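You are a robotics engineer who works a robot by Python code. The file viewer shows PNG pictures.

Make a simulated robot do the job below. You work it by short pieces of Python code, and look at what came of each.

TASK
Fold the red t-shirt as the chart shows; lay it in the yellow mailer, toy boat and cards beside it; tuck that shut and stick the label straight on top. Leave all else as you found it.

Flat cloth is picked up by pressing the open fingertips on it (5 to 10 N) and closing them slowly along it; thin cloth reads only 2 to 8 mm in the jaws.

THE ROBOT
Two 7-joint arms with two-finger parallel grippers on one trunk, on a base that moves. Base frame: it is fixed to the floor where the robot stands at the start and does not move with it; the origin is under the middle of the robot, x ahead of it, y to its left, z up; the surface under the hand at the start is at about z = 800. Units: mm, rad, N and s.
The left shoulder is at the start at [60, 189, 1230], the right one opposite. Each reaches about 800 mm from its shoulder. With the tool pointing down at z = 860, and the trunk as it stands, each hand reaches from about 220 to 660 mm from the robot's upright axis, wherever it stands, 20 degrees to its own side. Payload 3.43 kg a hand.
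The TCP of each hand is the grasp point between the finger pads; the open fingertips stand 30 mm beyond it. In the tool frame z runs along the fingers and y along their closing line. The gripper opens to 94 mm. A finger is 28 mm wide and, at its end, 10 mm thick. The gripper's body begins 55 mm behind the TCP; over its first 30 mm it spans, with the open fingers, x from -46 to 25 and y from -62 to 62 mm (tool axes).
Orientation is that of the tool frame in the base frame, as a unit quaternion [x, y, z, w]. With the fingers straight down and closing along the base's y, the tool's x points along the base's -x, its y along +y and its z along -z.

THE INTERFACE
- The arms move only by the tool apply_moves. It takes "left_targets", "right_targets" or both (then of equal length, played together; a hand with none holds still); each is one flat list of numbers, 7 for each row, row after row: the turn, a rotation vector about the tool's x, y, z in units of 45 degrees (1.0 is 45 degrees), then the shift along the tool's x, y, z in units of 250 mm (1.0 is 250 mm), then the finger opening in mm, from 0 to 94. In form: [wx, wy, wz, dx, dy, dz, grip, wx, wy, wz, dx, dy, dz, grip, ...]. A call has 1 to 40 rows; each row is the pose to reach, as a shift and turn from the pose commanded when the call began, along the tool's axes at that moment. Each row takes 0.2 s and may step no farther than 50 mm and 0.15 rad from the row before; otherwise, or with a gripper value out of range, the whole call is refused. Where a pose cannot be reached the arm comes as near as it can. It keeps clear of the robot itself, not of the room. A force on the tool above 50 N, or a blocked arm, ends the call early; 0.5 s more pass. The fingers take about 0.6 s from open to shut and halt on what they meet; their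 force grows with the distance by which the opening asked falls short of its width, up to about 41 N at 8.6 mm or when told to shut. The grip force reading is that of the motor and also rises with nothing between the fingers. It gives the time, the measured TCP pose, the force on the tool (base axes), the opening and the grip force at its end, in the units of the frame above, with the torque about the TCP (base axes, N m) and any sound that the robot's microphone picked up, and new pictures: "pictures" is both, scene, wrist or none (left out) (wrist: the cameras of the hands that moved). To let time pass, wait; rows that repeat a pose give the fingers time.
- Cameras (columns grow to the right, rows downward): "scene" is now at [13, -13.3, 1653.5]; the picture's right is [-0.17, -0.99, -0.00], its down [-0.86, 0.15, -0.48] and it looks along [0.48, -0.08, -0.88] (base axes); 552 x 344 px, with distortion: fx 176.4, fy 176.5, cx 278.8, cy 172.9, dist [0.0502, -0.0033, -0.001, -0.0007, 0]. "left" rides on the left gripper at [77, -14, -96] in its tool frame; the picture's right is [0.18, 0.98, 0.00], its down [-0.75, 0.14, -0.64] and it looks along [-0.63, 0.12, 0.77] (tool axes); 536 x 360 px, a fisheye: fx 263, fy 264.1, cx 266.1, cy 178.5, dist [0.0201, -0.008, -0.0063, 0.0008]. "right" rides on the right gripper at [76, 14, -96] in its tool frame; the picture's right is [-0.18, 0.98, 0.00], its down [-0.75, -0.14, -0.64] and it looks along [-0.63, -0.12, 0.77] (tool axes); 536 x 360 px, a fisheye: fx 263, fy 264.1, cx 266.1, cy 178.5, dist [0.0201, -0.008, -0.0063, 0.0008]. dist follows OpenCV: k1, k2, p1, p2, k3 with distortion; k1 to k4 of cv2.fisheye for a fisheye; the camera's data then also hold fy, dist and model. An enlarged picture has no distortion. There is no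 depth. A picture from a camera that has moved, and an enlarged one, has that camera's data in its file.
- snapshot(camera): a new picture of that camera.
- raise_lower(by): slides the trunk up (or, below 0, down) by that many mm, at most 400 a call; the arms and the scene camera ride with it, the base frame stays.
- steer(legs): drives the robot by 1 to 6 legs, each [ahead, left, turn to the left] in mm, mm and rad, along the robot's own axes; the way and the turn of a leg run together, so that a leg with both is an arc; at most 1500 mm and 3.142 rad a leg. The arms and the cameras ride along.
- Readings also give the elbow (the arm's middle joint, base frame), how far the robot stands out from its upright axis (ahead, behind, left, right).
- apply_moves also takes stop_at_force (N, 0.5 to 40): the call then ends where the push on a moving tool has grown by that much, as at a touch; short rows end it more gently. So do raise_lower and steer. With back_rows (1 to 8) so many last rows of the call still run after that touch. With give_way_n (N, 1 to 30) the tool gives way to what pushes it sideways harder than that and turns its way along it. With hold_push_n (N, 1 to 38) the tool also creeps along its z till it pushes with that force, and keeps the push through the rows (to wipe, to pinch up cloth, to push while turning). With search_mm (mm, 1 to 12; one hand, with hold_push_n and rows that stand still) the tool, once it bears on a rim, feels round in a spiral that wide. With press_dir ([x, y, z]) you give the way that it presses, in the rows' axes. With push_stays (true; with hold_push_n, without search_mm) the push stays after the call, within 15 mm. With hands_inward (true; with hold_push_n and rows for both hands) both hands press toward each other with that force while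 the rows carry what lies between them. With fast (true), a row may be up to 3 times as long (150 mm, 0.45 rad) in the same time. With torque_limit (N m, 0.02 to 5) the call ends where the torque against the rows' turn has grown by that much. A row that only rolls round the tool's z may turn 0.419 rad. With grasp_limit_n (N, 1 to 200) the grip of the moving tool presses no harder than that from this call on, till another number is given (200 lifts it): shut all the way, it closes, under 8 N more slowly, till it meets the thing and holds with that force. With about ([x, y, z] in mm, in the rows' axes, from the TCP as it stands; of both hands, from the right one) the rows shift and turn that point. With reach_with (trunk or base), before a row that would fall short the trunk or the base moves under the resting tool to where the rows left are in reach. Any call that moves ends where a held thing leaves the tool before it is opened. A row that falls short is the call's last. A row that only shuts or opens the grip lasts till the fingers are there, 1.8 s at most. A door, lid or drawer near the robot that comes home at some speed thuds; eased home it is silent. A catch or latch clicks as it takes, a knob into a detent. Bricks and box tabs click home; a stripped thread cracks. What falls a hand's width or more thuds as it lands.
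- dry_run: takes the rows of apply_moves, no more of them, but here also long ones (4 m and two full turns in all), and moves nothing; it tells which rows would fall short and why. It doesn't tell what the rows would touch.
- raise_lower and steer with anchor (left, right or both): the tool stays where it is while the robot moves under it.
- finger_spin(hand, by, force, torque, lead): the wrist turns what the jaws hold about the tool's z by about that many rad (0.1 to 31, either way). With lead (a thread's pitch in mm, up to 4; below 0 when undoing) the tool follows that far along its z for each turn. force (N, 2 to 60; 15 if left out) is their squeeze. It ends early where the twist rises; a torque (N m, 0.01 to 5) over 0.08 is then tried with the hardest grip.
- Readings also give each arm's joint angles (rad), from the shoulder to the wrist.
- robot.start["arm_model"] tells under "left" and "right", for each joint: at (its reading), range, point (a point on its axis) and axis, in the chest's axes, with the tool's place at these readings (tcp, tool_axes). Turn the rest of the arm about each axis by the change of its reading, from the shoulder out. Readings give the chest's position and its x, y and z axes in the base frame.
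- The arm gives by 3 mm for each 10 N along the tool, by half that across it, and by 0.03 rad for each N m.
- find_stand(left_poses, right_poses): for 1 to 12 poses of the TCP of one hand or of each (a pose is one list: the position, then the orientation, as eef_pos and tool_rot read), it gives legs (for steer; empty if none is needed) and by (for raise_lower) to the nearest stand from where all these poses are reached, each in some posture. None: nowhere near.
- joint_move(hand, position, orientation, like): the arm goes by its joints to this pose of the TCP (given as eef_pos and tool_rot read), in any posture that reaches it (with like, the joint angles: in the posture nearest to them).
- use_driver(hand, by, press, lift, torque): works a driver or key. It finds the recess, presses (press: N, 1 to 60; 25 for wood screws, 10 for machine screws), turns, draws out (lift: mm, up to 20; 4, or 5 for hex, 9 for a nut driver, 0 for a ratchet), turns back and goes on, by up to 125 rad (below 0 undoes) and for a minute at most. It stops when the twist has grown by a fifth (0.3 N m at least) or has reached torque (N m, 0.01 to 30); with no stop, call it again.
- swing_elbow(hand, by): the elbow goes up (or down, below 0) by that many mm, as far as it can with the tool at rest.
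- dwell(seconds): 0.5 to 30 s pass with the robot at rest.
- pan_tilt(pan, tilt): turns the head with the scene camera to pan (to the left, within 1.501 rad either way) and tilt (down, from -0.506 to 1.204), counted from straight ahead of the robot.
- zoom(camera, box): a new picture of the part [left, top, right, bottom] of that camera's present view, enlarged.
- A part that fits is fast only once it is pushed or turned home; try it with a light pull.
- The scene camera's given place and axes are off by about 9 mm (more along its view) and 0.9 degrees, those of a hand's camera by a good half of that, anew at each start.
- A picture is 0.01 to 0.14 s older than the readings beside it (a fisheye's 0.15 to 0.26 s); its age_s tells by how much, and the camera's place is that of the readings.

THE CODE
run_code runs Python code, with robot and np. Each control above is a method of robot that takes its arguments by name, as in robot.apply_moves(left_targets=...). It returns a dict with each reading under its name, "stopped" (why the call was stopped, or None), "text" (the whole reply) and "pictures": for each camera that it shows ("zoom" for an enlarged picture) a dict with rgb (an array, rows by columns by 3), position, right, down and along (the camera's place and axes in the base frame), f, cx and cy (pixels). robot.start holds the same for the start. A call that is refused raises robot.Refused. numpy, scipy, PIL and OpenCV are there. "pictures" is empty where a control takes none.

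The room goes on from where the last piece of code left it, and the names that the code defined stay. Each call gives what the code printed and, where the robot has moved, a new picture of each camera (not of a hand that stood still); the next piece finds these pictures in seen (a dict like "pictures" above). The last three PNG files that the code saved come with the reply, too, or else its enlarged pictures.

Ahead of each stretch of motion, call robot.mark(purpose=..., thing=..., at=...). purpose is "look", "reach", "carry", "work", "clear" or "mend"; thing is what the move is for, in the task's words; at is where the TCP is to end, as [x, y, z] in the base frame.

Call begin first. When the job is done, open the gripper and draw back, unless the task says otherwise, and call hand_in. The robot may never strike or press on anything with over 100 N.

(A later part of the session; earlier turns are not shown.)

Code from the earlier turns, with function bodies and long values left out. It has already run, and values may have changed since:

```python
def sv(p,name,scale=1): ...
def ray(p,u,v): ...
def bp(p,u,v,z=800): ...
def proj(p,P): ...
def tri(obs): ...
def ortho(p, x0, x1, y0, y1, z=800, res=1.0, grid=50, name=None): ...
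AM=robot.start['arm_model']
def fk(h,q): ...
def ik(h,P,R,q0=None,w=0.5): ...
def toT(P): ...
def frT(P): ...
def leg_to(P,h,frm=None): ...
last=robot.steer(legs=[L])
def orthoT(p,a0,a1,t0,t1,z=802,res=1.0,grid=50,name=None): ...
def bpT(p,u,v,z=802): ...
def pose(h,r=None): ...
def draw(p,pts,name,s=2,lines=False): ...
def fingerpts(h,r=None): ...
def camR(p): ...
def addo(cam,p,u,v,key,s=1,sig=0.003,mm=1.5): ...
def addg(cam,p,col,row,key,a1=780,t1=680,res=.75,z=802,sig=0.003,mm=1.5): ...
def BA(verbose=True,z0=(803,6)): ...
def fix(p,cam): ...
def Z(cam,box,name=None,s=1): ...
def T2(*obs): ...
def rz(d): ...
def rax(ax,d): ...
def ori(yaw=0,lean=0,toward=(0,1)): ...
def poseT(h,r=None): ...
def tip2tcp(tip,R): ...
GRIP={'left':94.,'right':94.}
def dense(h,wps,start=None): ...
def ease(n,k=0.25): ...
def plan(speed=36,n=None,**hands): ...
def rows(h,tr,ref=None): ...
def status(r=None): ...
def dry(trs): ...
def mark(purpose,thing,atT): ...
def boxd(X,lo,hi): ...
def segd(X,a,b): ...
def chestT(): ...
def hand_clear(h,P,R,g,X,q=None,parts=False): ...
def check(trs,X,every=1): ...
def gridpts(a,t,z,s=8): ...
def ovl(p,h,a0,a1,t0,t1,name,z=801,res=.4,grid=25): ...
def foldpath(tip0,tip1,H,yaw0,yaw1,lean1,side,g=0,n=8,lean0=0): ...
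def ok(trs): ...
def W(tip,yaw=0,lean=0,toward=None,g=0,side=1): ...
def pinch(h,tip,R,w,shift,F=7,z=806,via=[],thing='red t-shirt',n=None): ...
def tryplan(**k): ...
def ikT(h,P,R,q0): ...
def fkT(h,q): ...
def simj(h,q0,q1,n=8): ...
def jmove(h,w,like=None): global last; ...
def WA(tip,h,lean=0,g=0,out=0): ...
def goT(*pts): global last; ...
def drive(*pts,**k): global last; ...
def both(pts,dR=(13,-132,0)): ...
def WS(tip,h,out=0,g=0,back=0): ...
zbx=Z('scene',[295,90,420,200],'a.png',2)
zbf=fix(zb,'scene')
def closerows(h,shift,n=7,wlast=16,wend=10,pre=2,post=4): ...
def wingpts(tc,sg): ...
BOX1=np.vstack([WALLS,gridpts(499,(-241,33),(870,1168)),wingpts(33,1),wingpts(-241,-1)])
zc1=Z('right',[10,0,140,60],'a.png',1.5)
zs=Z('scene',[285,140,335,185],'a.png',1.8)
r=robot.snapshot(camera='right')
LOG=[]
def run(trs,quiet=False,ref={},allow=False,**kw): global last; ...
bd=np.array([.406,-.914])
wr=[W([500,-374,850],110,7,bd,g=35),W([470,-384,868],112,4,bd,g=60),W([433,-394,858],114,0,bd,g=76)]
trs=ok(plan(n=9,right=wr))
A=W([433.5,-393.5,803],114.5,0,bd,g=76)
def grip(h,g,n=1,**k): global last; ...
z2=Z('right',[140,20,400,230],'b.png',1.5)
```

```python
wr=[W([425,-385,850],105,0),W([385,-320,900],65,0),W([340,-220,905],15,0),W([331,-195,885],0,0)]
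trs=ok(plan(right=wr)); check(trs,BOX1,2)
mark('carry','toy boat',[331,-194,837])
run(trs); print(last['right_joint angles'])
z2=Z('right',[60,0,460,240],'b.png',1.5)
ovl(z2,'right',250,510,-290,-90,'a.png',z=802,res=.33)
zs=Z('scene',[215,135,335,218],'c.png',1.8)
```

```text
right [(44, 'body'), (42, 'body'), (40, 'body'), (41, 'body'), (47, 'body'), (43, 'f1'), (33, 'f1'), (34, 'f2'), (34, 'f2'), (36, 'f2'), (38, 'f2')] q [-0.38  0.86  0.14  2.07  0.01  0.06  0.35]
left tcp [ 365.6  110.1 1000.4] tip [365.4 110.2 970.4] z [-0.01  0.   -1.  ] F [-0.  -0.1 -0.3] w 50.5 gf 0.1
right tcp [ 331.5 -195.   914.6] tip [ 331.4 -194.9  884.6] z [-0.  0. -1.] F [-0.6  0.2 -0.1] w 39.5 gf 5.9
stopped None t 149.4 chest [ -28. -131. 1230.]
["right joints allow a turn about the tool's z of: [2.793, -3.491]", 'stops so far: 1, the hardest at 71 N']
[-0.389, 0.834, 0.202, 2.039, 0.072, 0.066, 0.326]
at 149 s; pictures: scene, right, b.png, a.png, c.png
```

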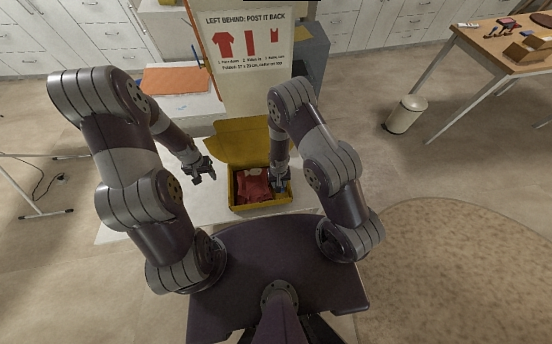

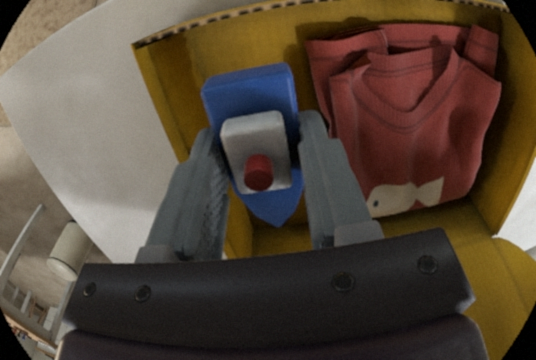

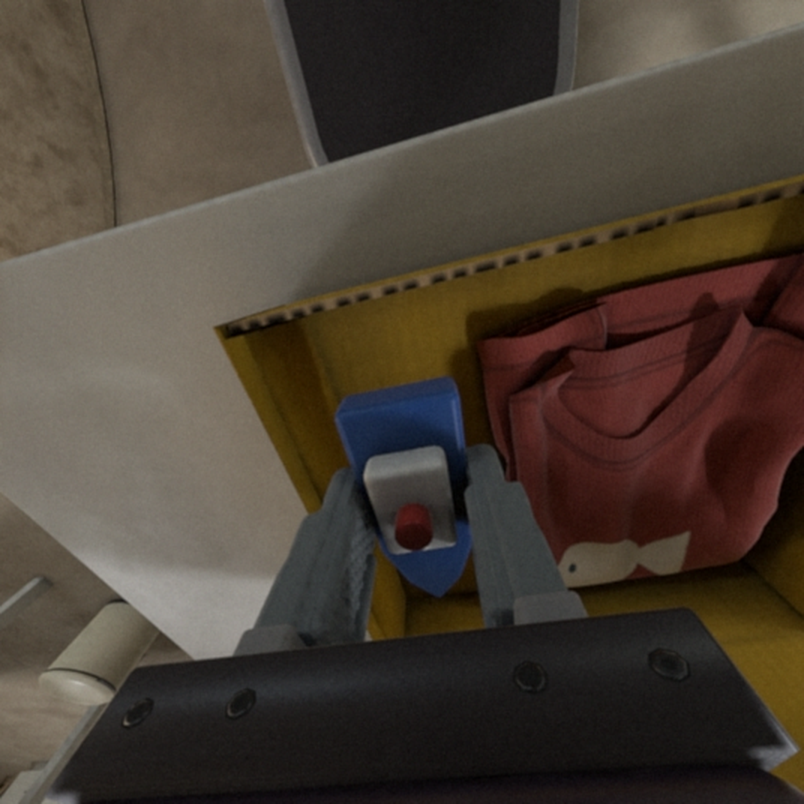

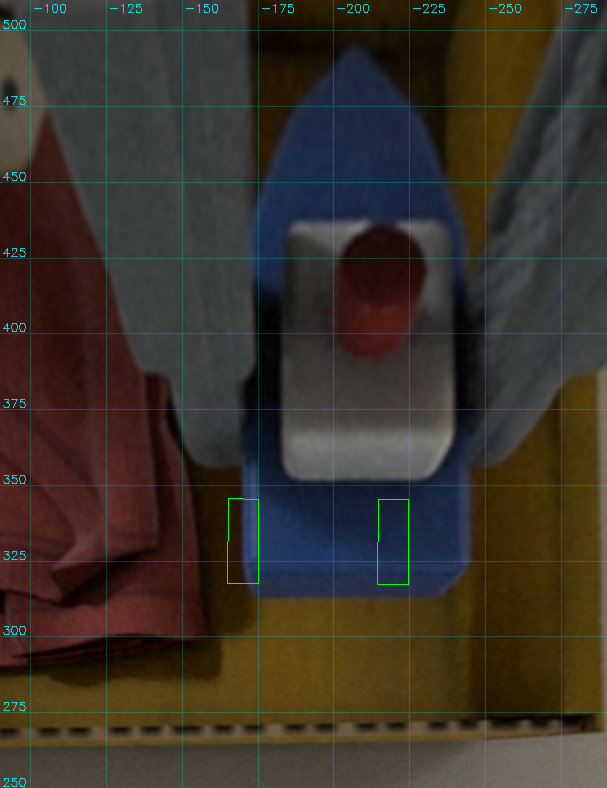

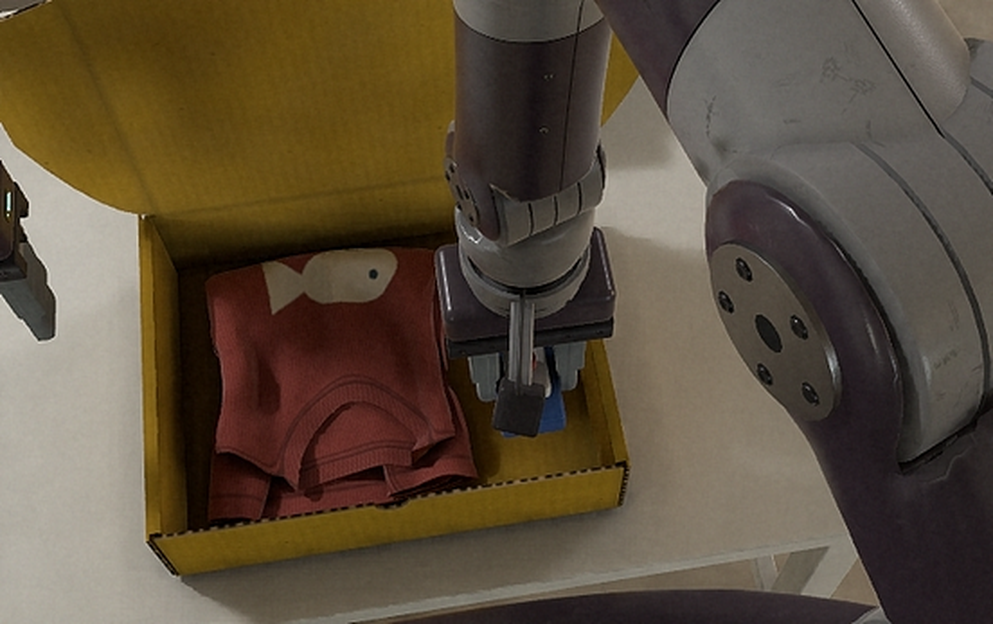

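```python
A=W([332,-196,804],0,0)
mark('carry','toy boat',A[0])
run(ok(plan(n=2,right=[W([332,-196,850],0,0)])),quiet=True)
run(ok(plan(n=5,right=[A])),stop_at_force=4,allow=True)
z2=Z('right',[140,20,400,230],'b.png',1.5)
```

```text
left tcp [ 365.6  110.2 1000.4] tip [365.4 110.3 970.4] z [-0.01  0.   -1.  ] F [-0.  -0.2 -0.2] w 50.5 gf 0.2
right tcp [ 332.  -196.3  836.6] tip [ 332.1 -196.5  806.6] z [ 0.   -0.01 -1.  ] F [-0.4 -0.  -0.2] w 39.5 gf 6.9
stopped stopped in row 5 (right hand): the force on the tool changed by as much as was asked; the commanded pose now lies on the row's line, as far along as the tool got t 152.9 chest [ -28. -131. 1232.]
["right joints allow a turn about the tool's z of: [5.411, -3.316]", 'stops so far: 1, the hardest at 71 N', "stopped in row 5 (right hand): the force on the tool changed by as much as was asked; the commanded pose now lies on the row's line, as far along as the tool got"]
at 153 s; pictures: scene, right, b.png
```

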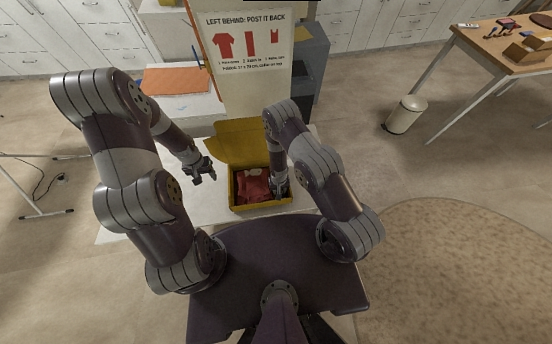

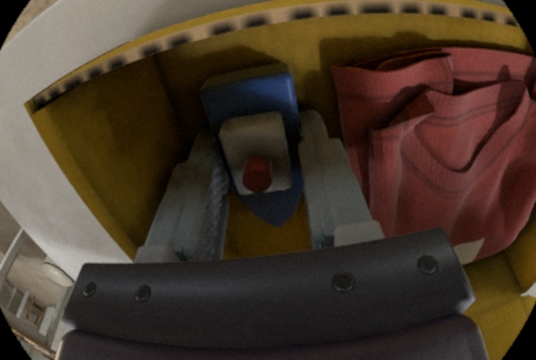

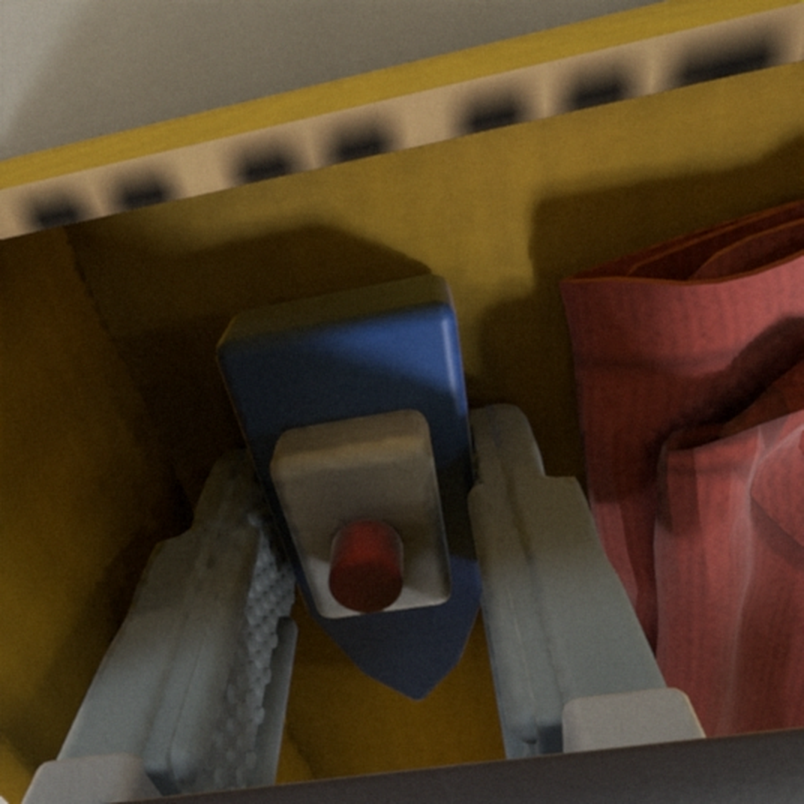

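```python
print(T2((zc1,608,441,1.5),(zbf,761,176,2)),T2((zc1,120,210,1.5),(zbf,744,134,2)),T2((zc1,657,685,1.5),(zbf,718,182,2)),T2((zc1,312,560,1.5),(zbf,703,139,2)))
for z in(815,819): print([bpT(zc1,u/1.5,v/1.5,z).round(0) for u,v in[(120,210),(608,441),(657,685),(312,560)]])
print([bpT(zc1,u/1.5,v/1.5,799).round(0) for u,v in[(228,236),(646,443),(683,668)]])
```

```text
(array([ 608., -442.,  808.]), [1.8, 1.8]) (array([ 665., -449.,  816.]), [4.4, 4.4]) (array([ 616., -396.,  808.]), [0.3, 0.3]) (array([ 677., -406.,  812.]), [2.6, 2.6])
[array([ 672., -450.,  815.]), array([ 607., -442.,  815.]), array([ 612., -399.,  815.]), array([ 677., -407.,  815.])]
[array([ 668., -450.,  819.]), array([ 605., -443.,  819.]), array([ 610., -401.,  819.]), array([ 673., -409.,  819.])]
[array([ 671., -450.,  799.]), array([ 607., -442.,  799.]), array([ 612., -399.,  799.])]
at 153 s; pictures: none, as the robot has not moved
```

```python
cd=np.array([-.992,.122])
mark('clear','toy boat',[332,-196,900])
grip('right',49)
wr=[W([332,-196,850],0,0,g=49),W([338,-205,893],0,0,g=52),W([395,-335,915],-3,6,cd,g=66),W([500,-405,900],-6,14,cd,g=74),W([630,-423,855],-7,20,cd,g=76)]
trs=ok(plan(right=wr)); check(trs,BOX1,2)
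mark('reach','cards',wr[-1][0])
run(trs); print(last['right_joint angles'])
z2=Z('right',[140,20,400,230],'b.png',1.5)
ovl(z2,'right',560,730,-510,-330,'a.png',z=815,res=.25)
zs=Z('scene',[215,135,335,218],'c.png',1.8)
```

```text
left tcp [ 365.5  110.1 1000.4] tip [365.3 110.2 970.4] z [-0.01  0.   -1.  ] F [-0.  -0.2 -0.2] w 50.5 gf 0.1
right tcp [ 332.4 -197.   836. ] tip [ 332.5 -197.3  806. ] z [ 0.   -0.01 -1.  ] F [-0.6  0.2  0.2] w 48.6 gf 0.0
stopped None t 154.0 chest [ -28. -131. 1233.]
["right joints allow a turn about the tool's z of: [5.411, -3.316]", 'stops so far: 1, the hardest at 71 N']
right [(5, 'f2b'), (17, 'f2'), (43, 'f1'), (49, 'f1'), (36, 'body'), (45, 'body'), (51, 'body'), (65, 'fore'), (63, 'fore')] q [ 0.18  1.49 -0.18  1.1   0.05  0.39 -0.1 ]
left tcp [ 365.5  109.2 1000.4] tip [365.3 109.3 970.4] z [-0.01  0.   -1.  ] F [ 0.1 -0.2 -0.3] w 50.5 gf 0.1
right tcp [ 619.4 -423.4  882.2] tip [ 629.5 -424.6  854. ] z [ 0.33 -0.04 -0.94] F [-0.7  0.2  0.3] w 76.8 gf 0.0
stopped None t 158.0 chest [ -27. -132. 1233.]
["right joints allow a turn about the tool's z of: [3.142, -2.793]", 'stops so far: 1, the hardest at 71 N']
[0.183, 1.475, -0.164, 1.101, 0.049, 0.384, -0.099]
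at 158 s; pictures: scene, right, b.png, a.png, c.png
```

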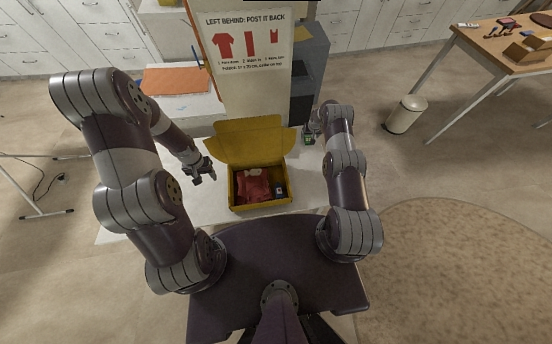

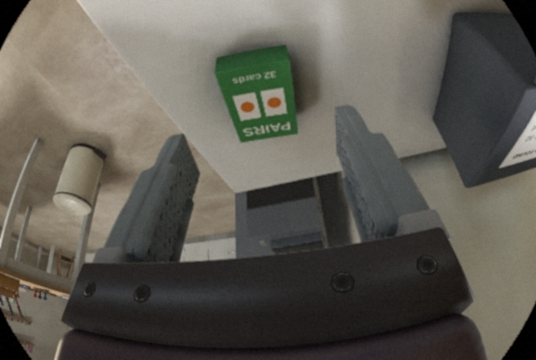

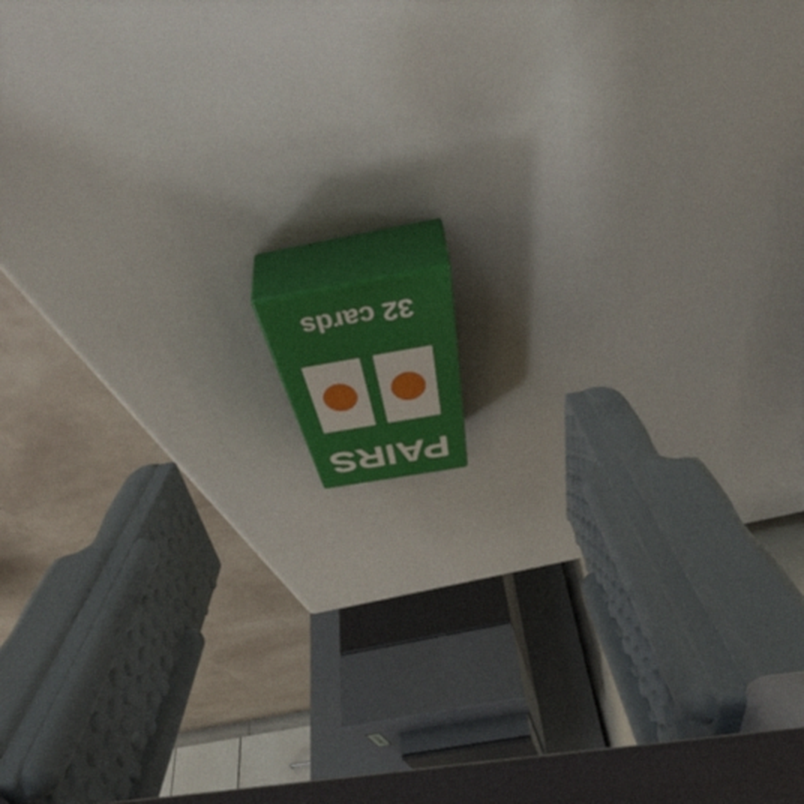

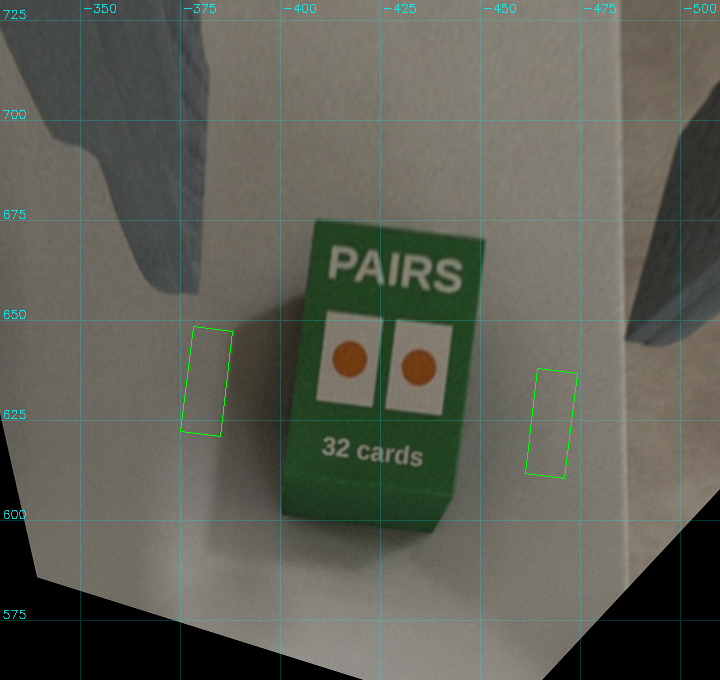

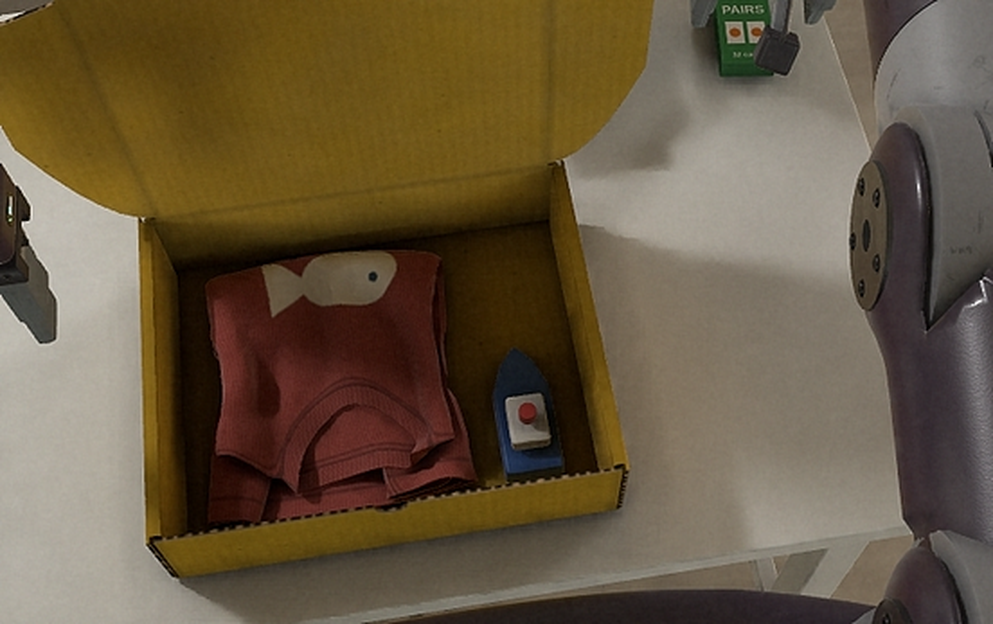

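```python
A=W([643,-426.5,807],-7,20,cd,g=76)
mark('reach','cards',A[0])
run(ok(plan(n=6,right=[A])),stop_at_force=8,quiet=True)
grip('right',0,grasp_limit_n=9); print(last['right_joint angles'])
z2=Z('right',[140,20,400,230],'b.png',1.5)
zla2=Z('right',[420,0,536,200],'a.png',1.5)
```

```text
left tcp [ 365.5  109.2 1000.4] tip [365.3 109.3 970.4] z [-0.01  0.   -1.  ] F [ 0.2 -0.1 -0.3] w 50.5 gf 0.1
right tcp [ 633.2 -424.3  835.6] tip [ 643.4 -425.4  807.4] z [ 0.34 -0.04 -0.94] F [-0.6  0.1  0. ] w 43.3 gf 10.8
stopped None t 163.6 chest [ -27. -132. 1233.]
["right joints allow a turn about the tool's z of: [2.967, -2.793]", 'stops so far: 1, the hardest at 71 N']
[0.183, 1.693, -0.19, 0.822, 0.058, 0.468, -0.103]
at 164 s; pictures: scene, right, b.png, a.png
```

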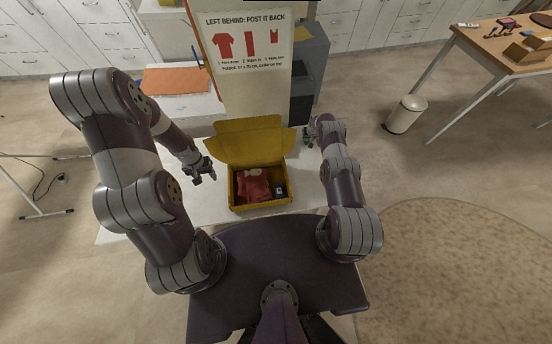

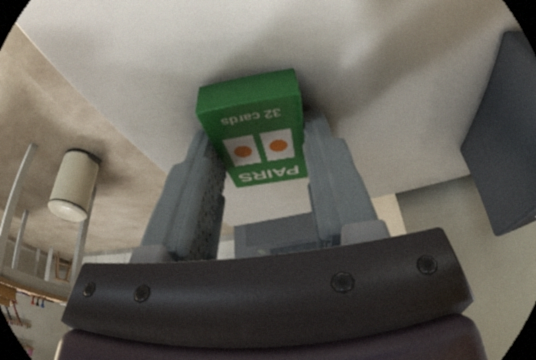

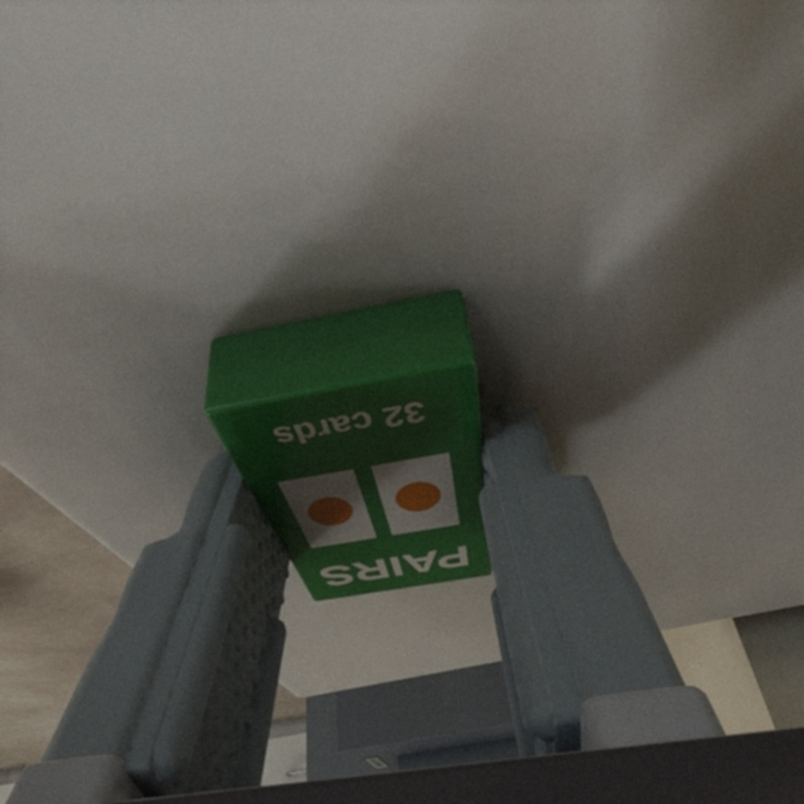

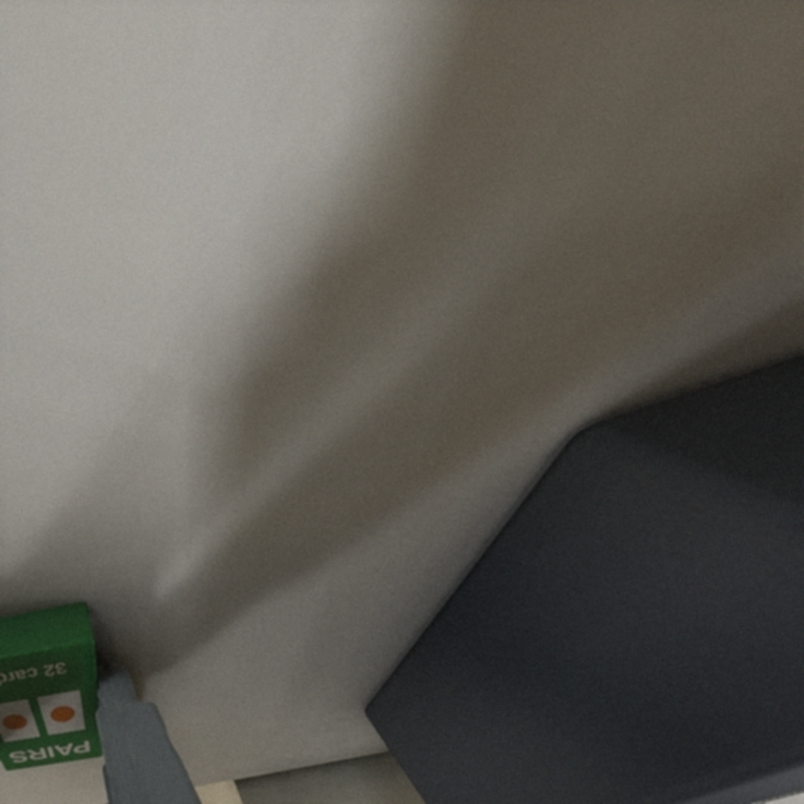

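```python
c0=np.array([-1,0])
wr=[W([628,-423,845],-7,20,cd),W([520,-408,895],-6,20,cd),W([425,-345,912],-3,20,c0),W([420,-230,912],0,20,c0),W([436,-195,885],0,20,c0),W([440,-194,850],0,20,c0)]
trs=ok(plan(speed=32,right=wr)); check(trs,BOX1,2)
mark('carry','cards',[430,-194,838])
run(trs); print(last['right_joint angles'])
z2=Z('right',[100,0,440,230],'b.png',1.5)
ovl(z2,'right',330,520,-290,-90,'a.png',z=802,res=.3)
```

```text
right [(56, 'fore'), (61, 'fore'), (50, 'body'), (42, 'body'), (49, 'body'), (61, 'body'), (36, 'f2'), (38, 'f2'), (32, 'f2b')] q [-0.36  1.07  0.05  1.95  0.45 -0.29 -0.09]
left tcp [ 365.7  110.  1000.2] tip [365.5 110.1 970.2] z [-0.01  0.   -1.  ] F [ 0.3 -0.2 -0.3] w 50.5 gf 0.0
right tcp [ 429.8 -192.9  876.5] tip [ 440.1 -193.   848.3] z [ 0.34 -0.   -0.94] F [-0.7  0.3  0.2] w 43.3 gf 10.8
stopped None t 167.9 chest [ -28. -131. 1231.]
["right joints allow a turn about the tool's z of: [5.236, -2.793]", 'stops so far: 1, the hardest at 71 N']
[-0.37, 0.599, 1.004, 1.276, 1.098, -0.147, -0.738]
at 168 s; pictures: scene, right, b.png, a.png
```

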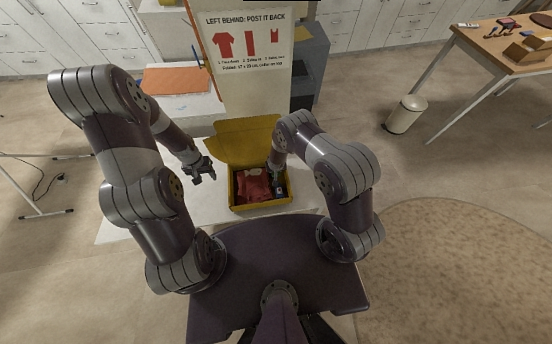

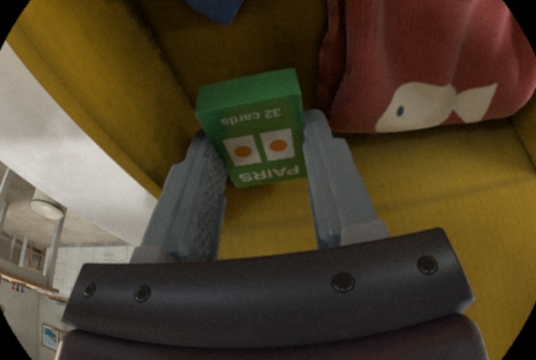

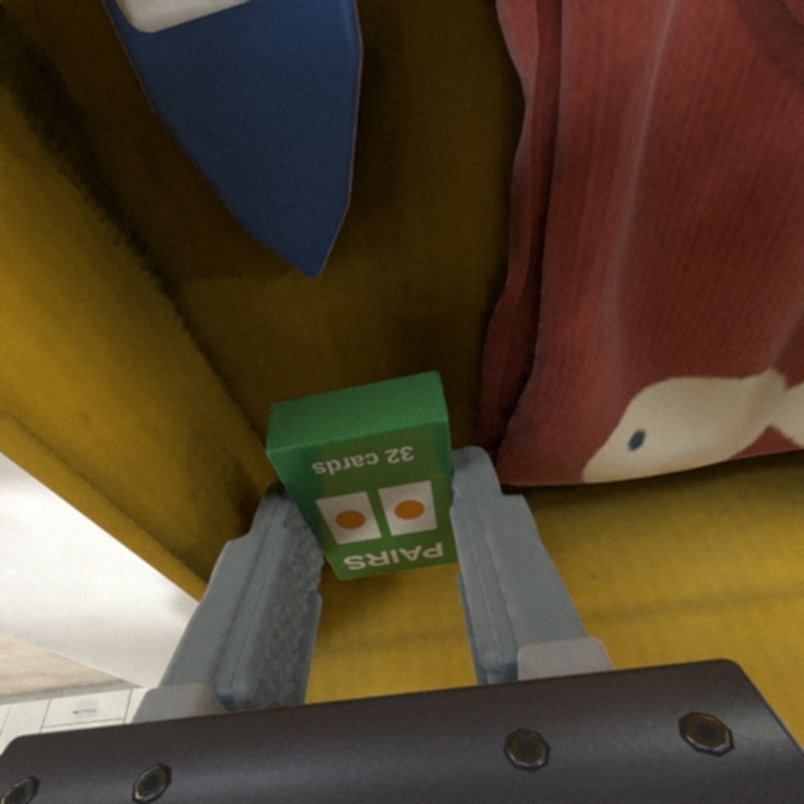

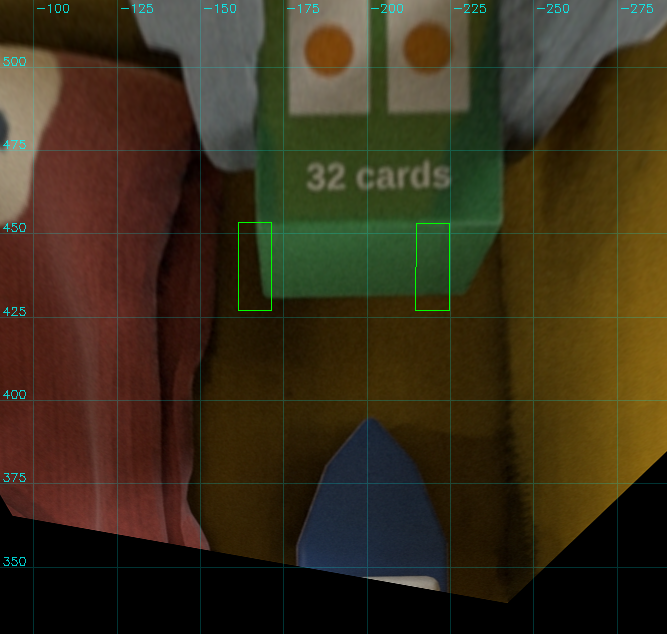

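```python
A=W([442,-194.5,808],0,20,c0)
run(ok(plan(n=5,right=[A])),stop_at_force=4,allow=True)
mark('clear','cards',[380,-340,960])
grip('right',51)
P,R=poseT('right'); tip=P+30*R[:,2]
wr=[W([tip[0]-6,tip[1],850],0,18,c0,g=51),W([420,-205,897],0,12,c0,g=51),W([385,-330,935],0,0,g=51)]
trs=ok(plan(speed=32,right=wr)); check(trs,BOX1,2)
run(trs); print(last['right_joint angles'])
zs=Z('scene',[195,105,320,218],'c.png',2)
z1=Z('left',[0,100,250,360],'a.png',1.5)
```

```text
left tcp [ 365.5  109.9 1000.2] tip [365.4 110.  970.2] z [-0.01  0.   -1.  ] F [ 0.3 -0.3 -0.4] w 50.5 gf 0.0
right tcp [ 431.  -193.9  839. ] tip [ 441.3 -194.   810.8] z [ 0.34 -0.   -0.94] F [-0.3  0.2  0. ] w 43.3 gf 10.9
stopped stopped in row 5 (right hand): the force on the tool changed by as much as was asked; the commanded pose now lies on the row's line, as far along as the tool got t 170.3 chest [ -28. -131. 1231.]
["right joints allow a turn about the tool's z of: [5.236, -2.967]", 'stops so far: 1, the hardest at 71 N', "stopped in row 5 (right hand): the force on the tool changed by as much as was asked; the commanded pose now lies on the row's line, as far along as the tool got"]
left tcp [ 365.5  109.9 1000.2] tip [365.4 110.  970.2] z [-0.01  0.   -1.  ] F [ 0.3 -0.2 -0.5] w 50.5 gf 0.0
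right tcp [ 432.  -194.6  838.1] tip [ 442.2 -194.7  809.9] z [ 0.34 -0.   -0.94] F [-0.6  0.1  0.2] w 51.3 gf 0.1
stopped None t 171.6 chest [ -28. -131. 1231.]
["right joints allow a turn about the tool's z of: [5.236, -2.967]", 'stops so far: 1, the hardest at 71 N']
Traceback (most recent call last):
  File "code77", line 8, in <module>
    trs=ok(plan(speed=32,right=wr)); check(trs,BOX1,2)
  File "code20", line 4, in ok
    if 'every row is in reach' not in r['text']: raise RuntimeError(r['text'])
                                                 ^^^^^^^^^^^^^^^^^^^^^^^^^^^^^
RuntimeError: right hand would fall short: row 6, 7, 8, 9 (row 6: joint 5 at its end (1 is at the shoulder); short by 9.0 mm and 0.017 rad; another posture of the arm reaches the last pose; with reach_with the robot looks for a place from which the rows are in reach)
at 172 s; pictures: scene, right
```

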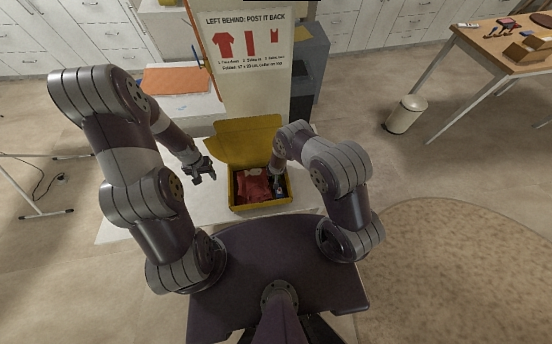

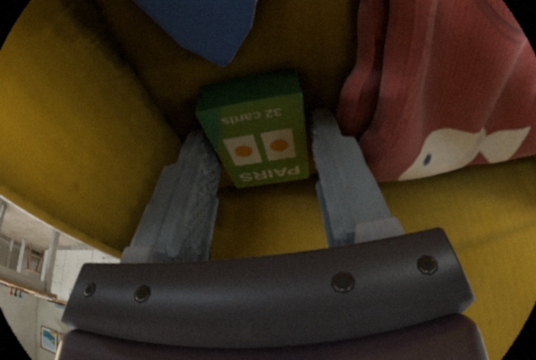

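```python
print(last['right_joint angles'])
zs=Z('scene',[195,105,320,218],'c.png',2)
def rectA(p,a,t0,t1,z0,z1,res=.5,name=None):
    q=dict(p); M=np.array([[0,0,1],[0,1,0],[-1,0,0.]])  # (a,t,z)->(z,t,-a)
    for k in('position','right','down','along'): q[k]=M@toT(p[k])
    return ortho(q,z0,z1,t0,t1,-a,res,25,name)
rectA(zs,499,-330,130,790,1190,name='a.png')
rectA(zbx,499,-330,130,790,1190,name='b.png')
```

```text
[-0.361, 0.707, 1.075, 1.105, 1.04, -0.147, -0.691]
at 172 s; pictures: c.png, a.png, b.png
```

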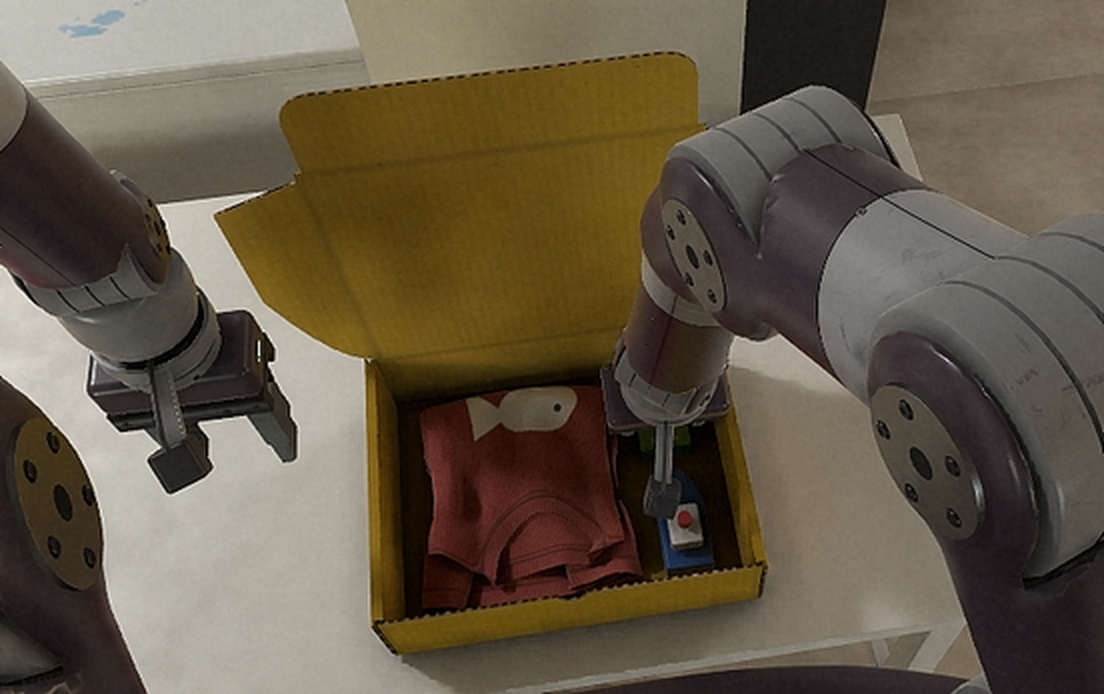

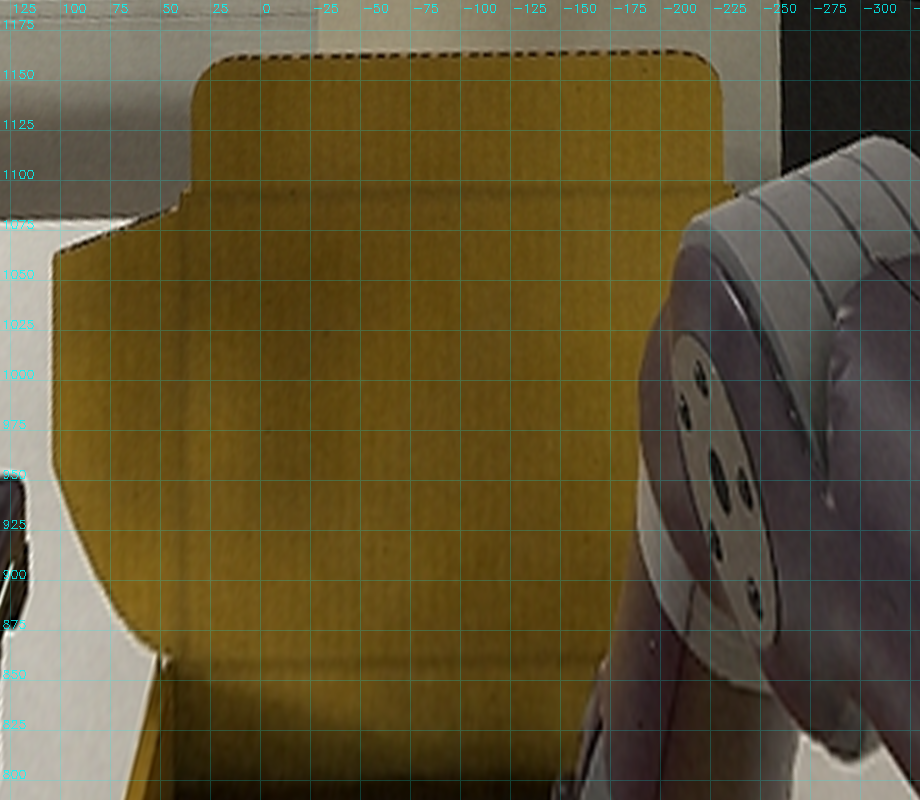

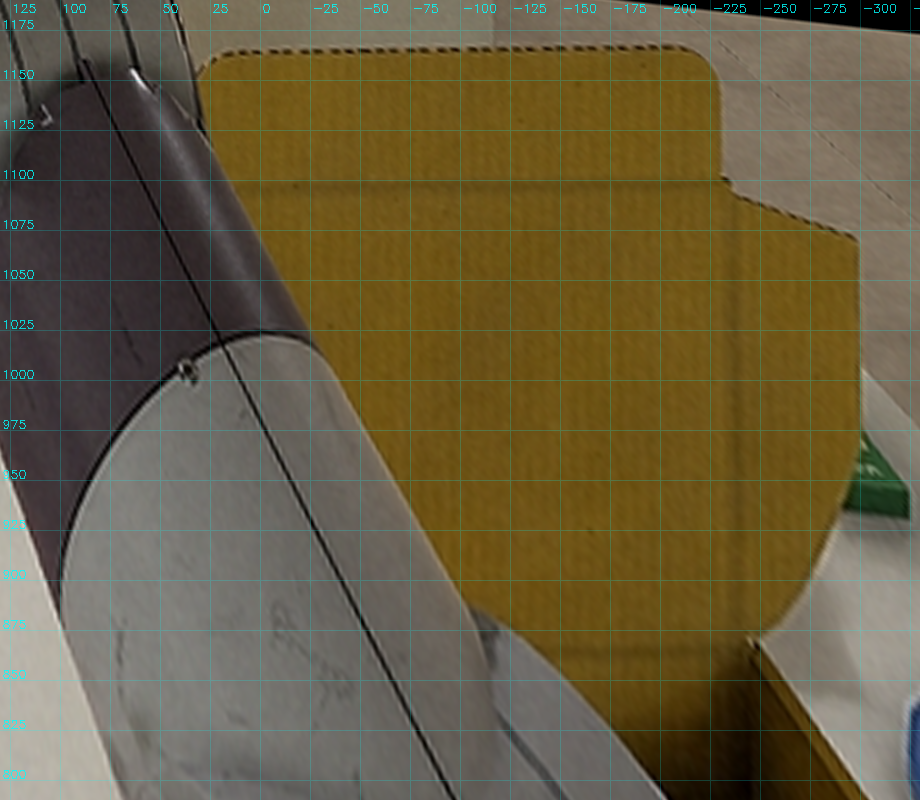

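```python
HA,HZ,LL=496.,869.,232.
def crease(phi): return np.array([HA-LL*np.cos(np.radians(phi)),0,HZ+LL*np.sin(np.radians(phi))])
def FL(p,phi=90,back=14,across=0,g=8,t=-15):
    z=np.array([np.sin(np.radians(p)),0,-np.cos(np.radians(p))]); e=np.array([np.cos(np.radians(p)),0,np.sin(np.radians(p))])
    return WA(crease(phi)+[0,t,0]-back*z+across*e,'left',-p,g)
P,R=poseT('right'); tip=P+30*R[:,2]
wr=[W([tip[0]-6,tip[1],850],0,20,(-1,-.1),g=51),W([420,-205,900],0,24,(-1,-.3),g=51),W([400,-300,935],15,30,(-1,-.7),g=51),W([400,-365,960],30,35,(-.6,-.8),g=51)]
wl=[W([385,70,1060],-35,14,(-1,0),g=60),W([425,10,1150],-70,30,(-1,0),g=75),FL(40,back=75,across=16,g=82)]
trs=plan(right=wr,left=wl); dry(trs); check(trs,BOX1,2)
tryplan(left=wl+[FL(40,across=16,g=82),FL(40),FL(75,98),FL(108,108)])
```

```text
dry 20 every row is in reach
right [(6, 'f2b'), (5, 'f2b'), (10, 'f2'), (27, 'f2'), (44, 'f2'), (58, 'f1'), (76, 'f1'), (95, 'f2'), (103, 'f2'), (107, 'f2')] q [ 0.49  0.06  1.38  1.23  1.09  0.7  -1.95]
left [(89, 'body'), (91, 'body'), (96, 'body'), (81, 'f1'), (72, 'f1'), (53, 'f1'), (35, 'f1'), (28, 'f1'), (28, 'f1'), (28, 'f1')] q [-0.26 -0.07  0.45  2.01 -1.2   0.18 -0.17]
37 left hand would fall short: row 30, 31, 32, 33, 34, 35, 36, 37 (row 30: joint 3, 6 at its end (1 is at the shoulder); short by 8.0 mm and 0.105 rad; another posture of the arm reaches the last pose; with reach_with the robot looks for a place from which the rows are in reach)
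at 172 s; pictures: scene
```

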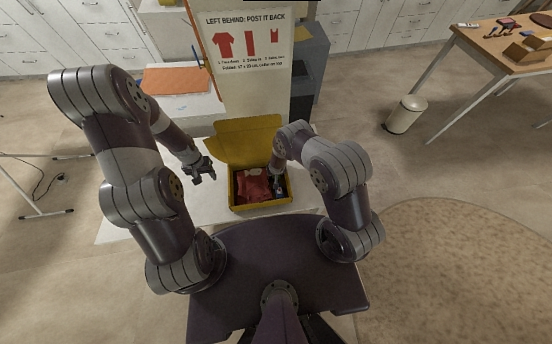

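```python
def SH(h):
    C,Rc=chestT(); return C+Rc@np.array(AM[h]['point'][1])
def WP(h,tip,yaw,lean,g):
    d=SH(h)[:2]-np.array(tip[:2]); return W(tip,yaw,lean,d/np.linalg.norm(d),g=g)
A=FL(52,back=70,across=22,g=86,t=5); tipA=A[0]+30*A[1][:,2]; print(tipA)
wl=[WP('left',[385,75,1050],-30,12,60),WP('left',[410,35,1120],-62,32,72),WP('left',[425,12,1152],-85,48,82),A]
tryplan(left=wl+[FL(52,across=22,g=86,t=5),FL(52,t=5),FL(80,98,t=5),FL(108,108,t=5)],speed=45)
trs=plan(right=wr,left=wl); dry(trs); check(trs,BOX1,2)
```

```text
[ 454.3837997     5.         1161.43253985]
35 every row is in reach
dry 22 every row is in reach
right [(6, 'f2b'), (5, 'f2b'), (9, 'f2'), (21, 'f2'), (35, 'f2'), (52, 'f1'), (64, 'f1'), (82, 'f1'), (97, 'f2'), (103, 'f2'), (107, 'f2')] q [ 0.49  0.51  0.61  1.81 -1.73 -0.61  0.78]
left [(87, 'body'), (88, 'body'), (93, 'body'), (79, 'f1'), (70, 'f1'), (63, 'f1'), (49, 'f1'), (44, 'f1'), (44, 'f1'), (38, 'f1'), (33, 'f1')] q [-0.22  0.21 -0.01  2.5   0.38 -0.48 -1.78]
at 172 s; pictures: scene
```

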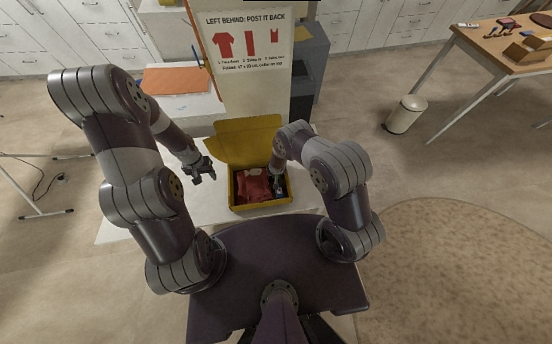

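```python
mark('reach','mailer, tuck flap',A[0])
run(trs); print(last['left_joint angles'],last['right_joint angles'])
zs=Z('scene',[195,105,320,218],'c.png',2)
z1=Z('left',[100,0,440,240],'a.png',1.5)
z2=Z('right',[200,0,536,300],'b.png',1.5)
```

```text
left tcp [ 430.8    4.6 1180.3] tip [ 454.5    4.6 1161.9] z [ 0.79  0.   -0.61] F [-0.1 -0.2 -0.1] w 85.5 gf 0.0
right tcp [ 389.6 -379.8  984. ] tip [ 400.  -365.9  959.5] z [ 0.35  0.46 -0.82] F [-0.7  0.3  0.3] w 51.3 gf 0.0
stopped None t 177.1 chest [ -29. -133. 1234.]
["left joints allow a turn about the tool's z of: [1.222, -4.887]", "right joints allow a turn about the tool's z of: [5.411, -1.222]", 'stops so far: 1, the hardest at 71 N']
[-0.218, 0.197, 0.019, 2.491, 0.361, -0.494, -1.758] [0.494, 0.145, 1.244, 1.342, 1.164, 0.668, -2.046]
at 177 s; pictures: scene, right, left, c.png, a.png, b.png
```

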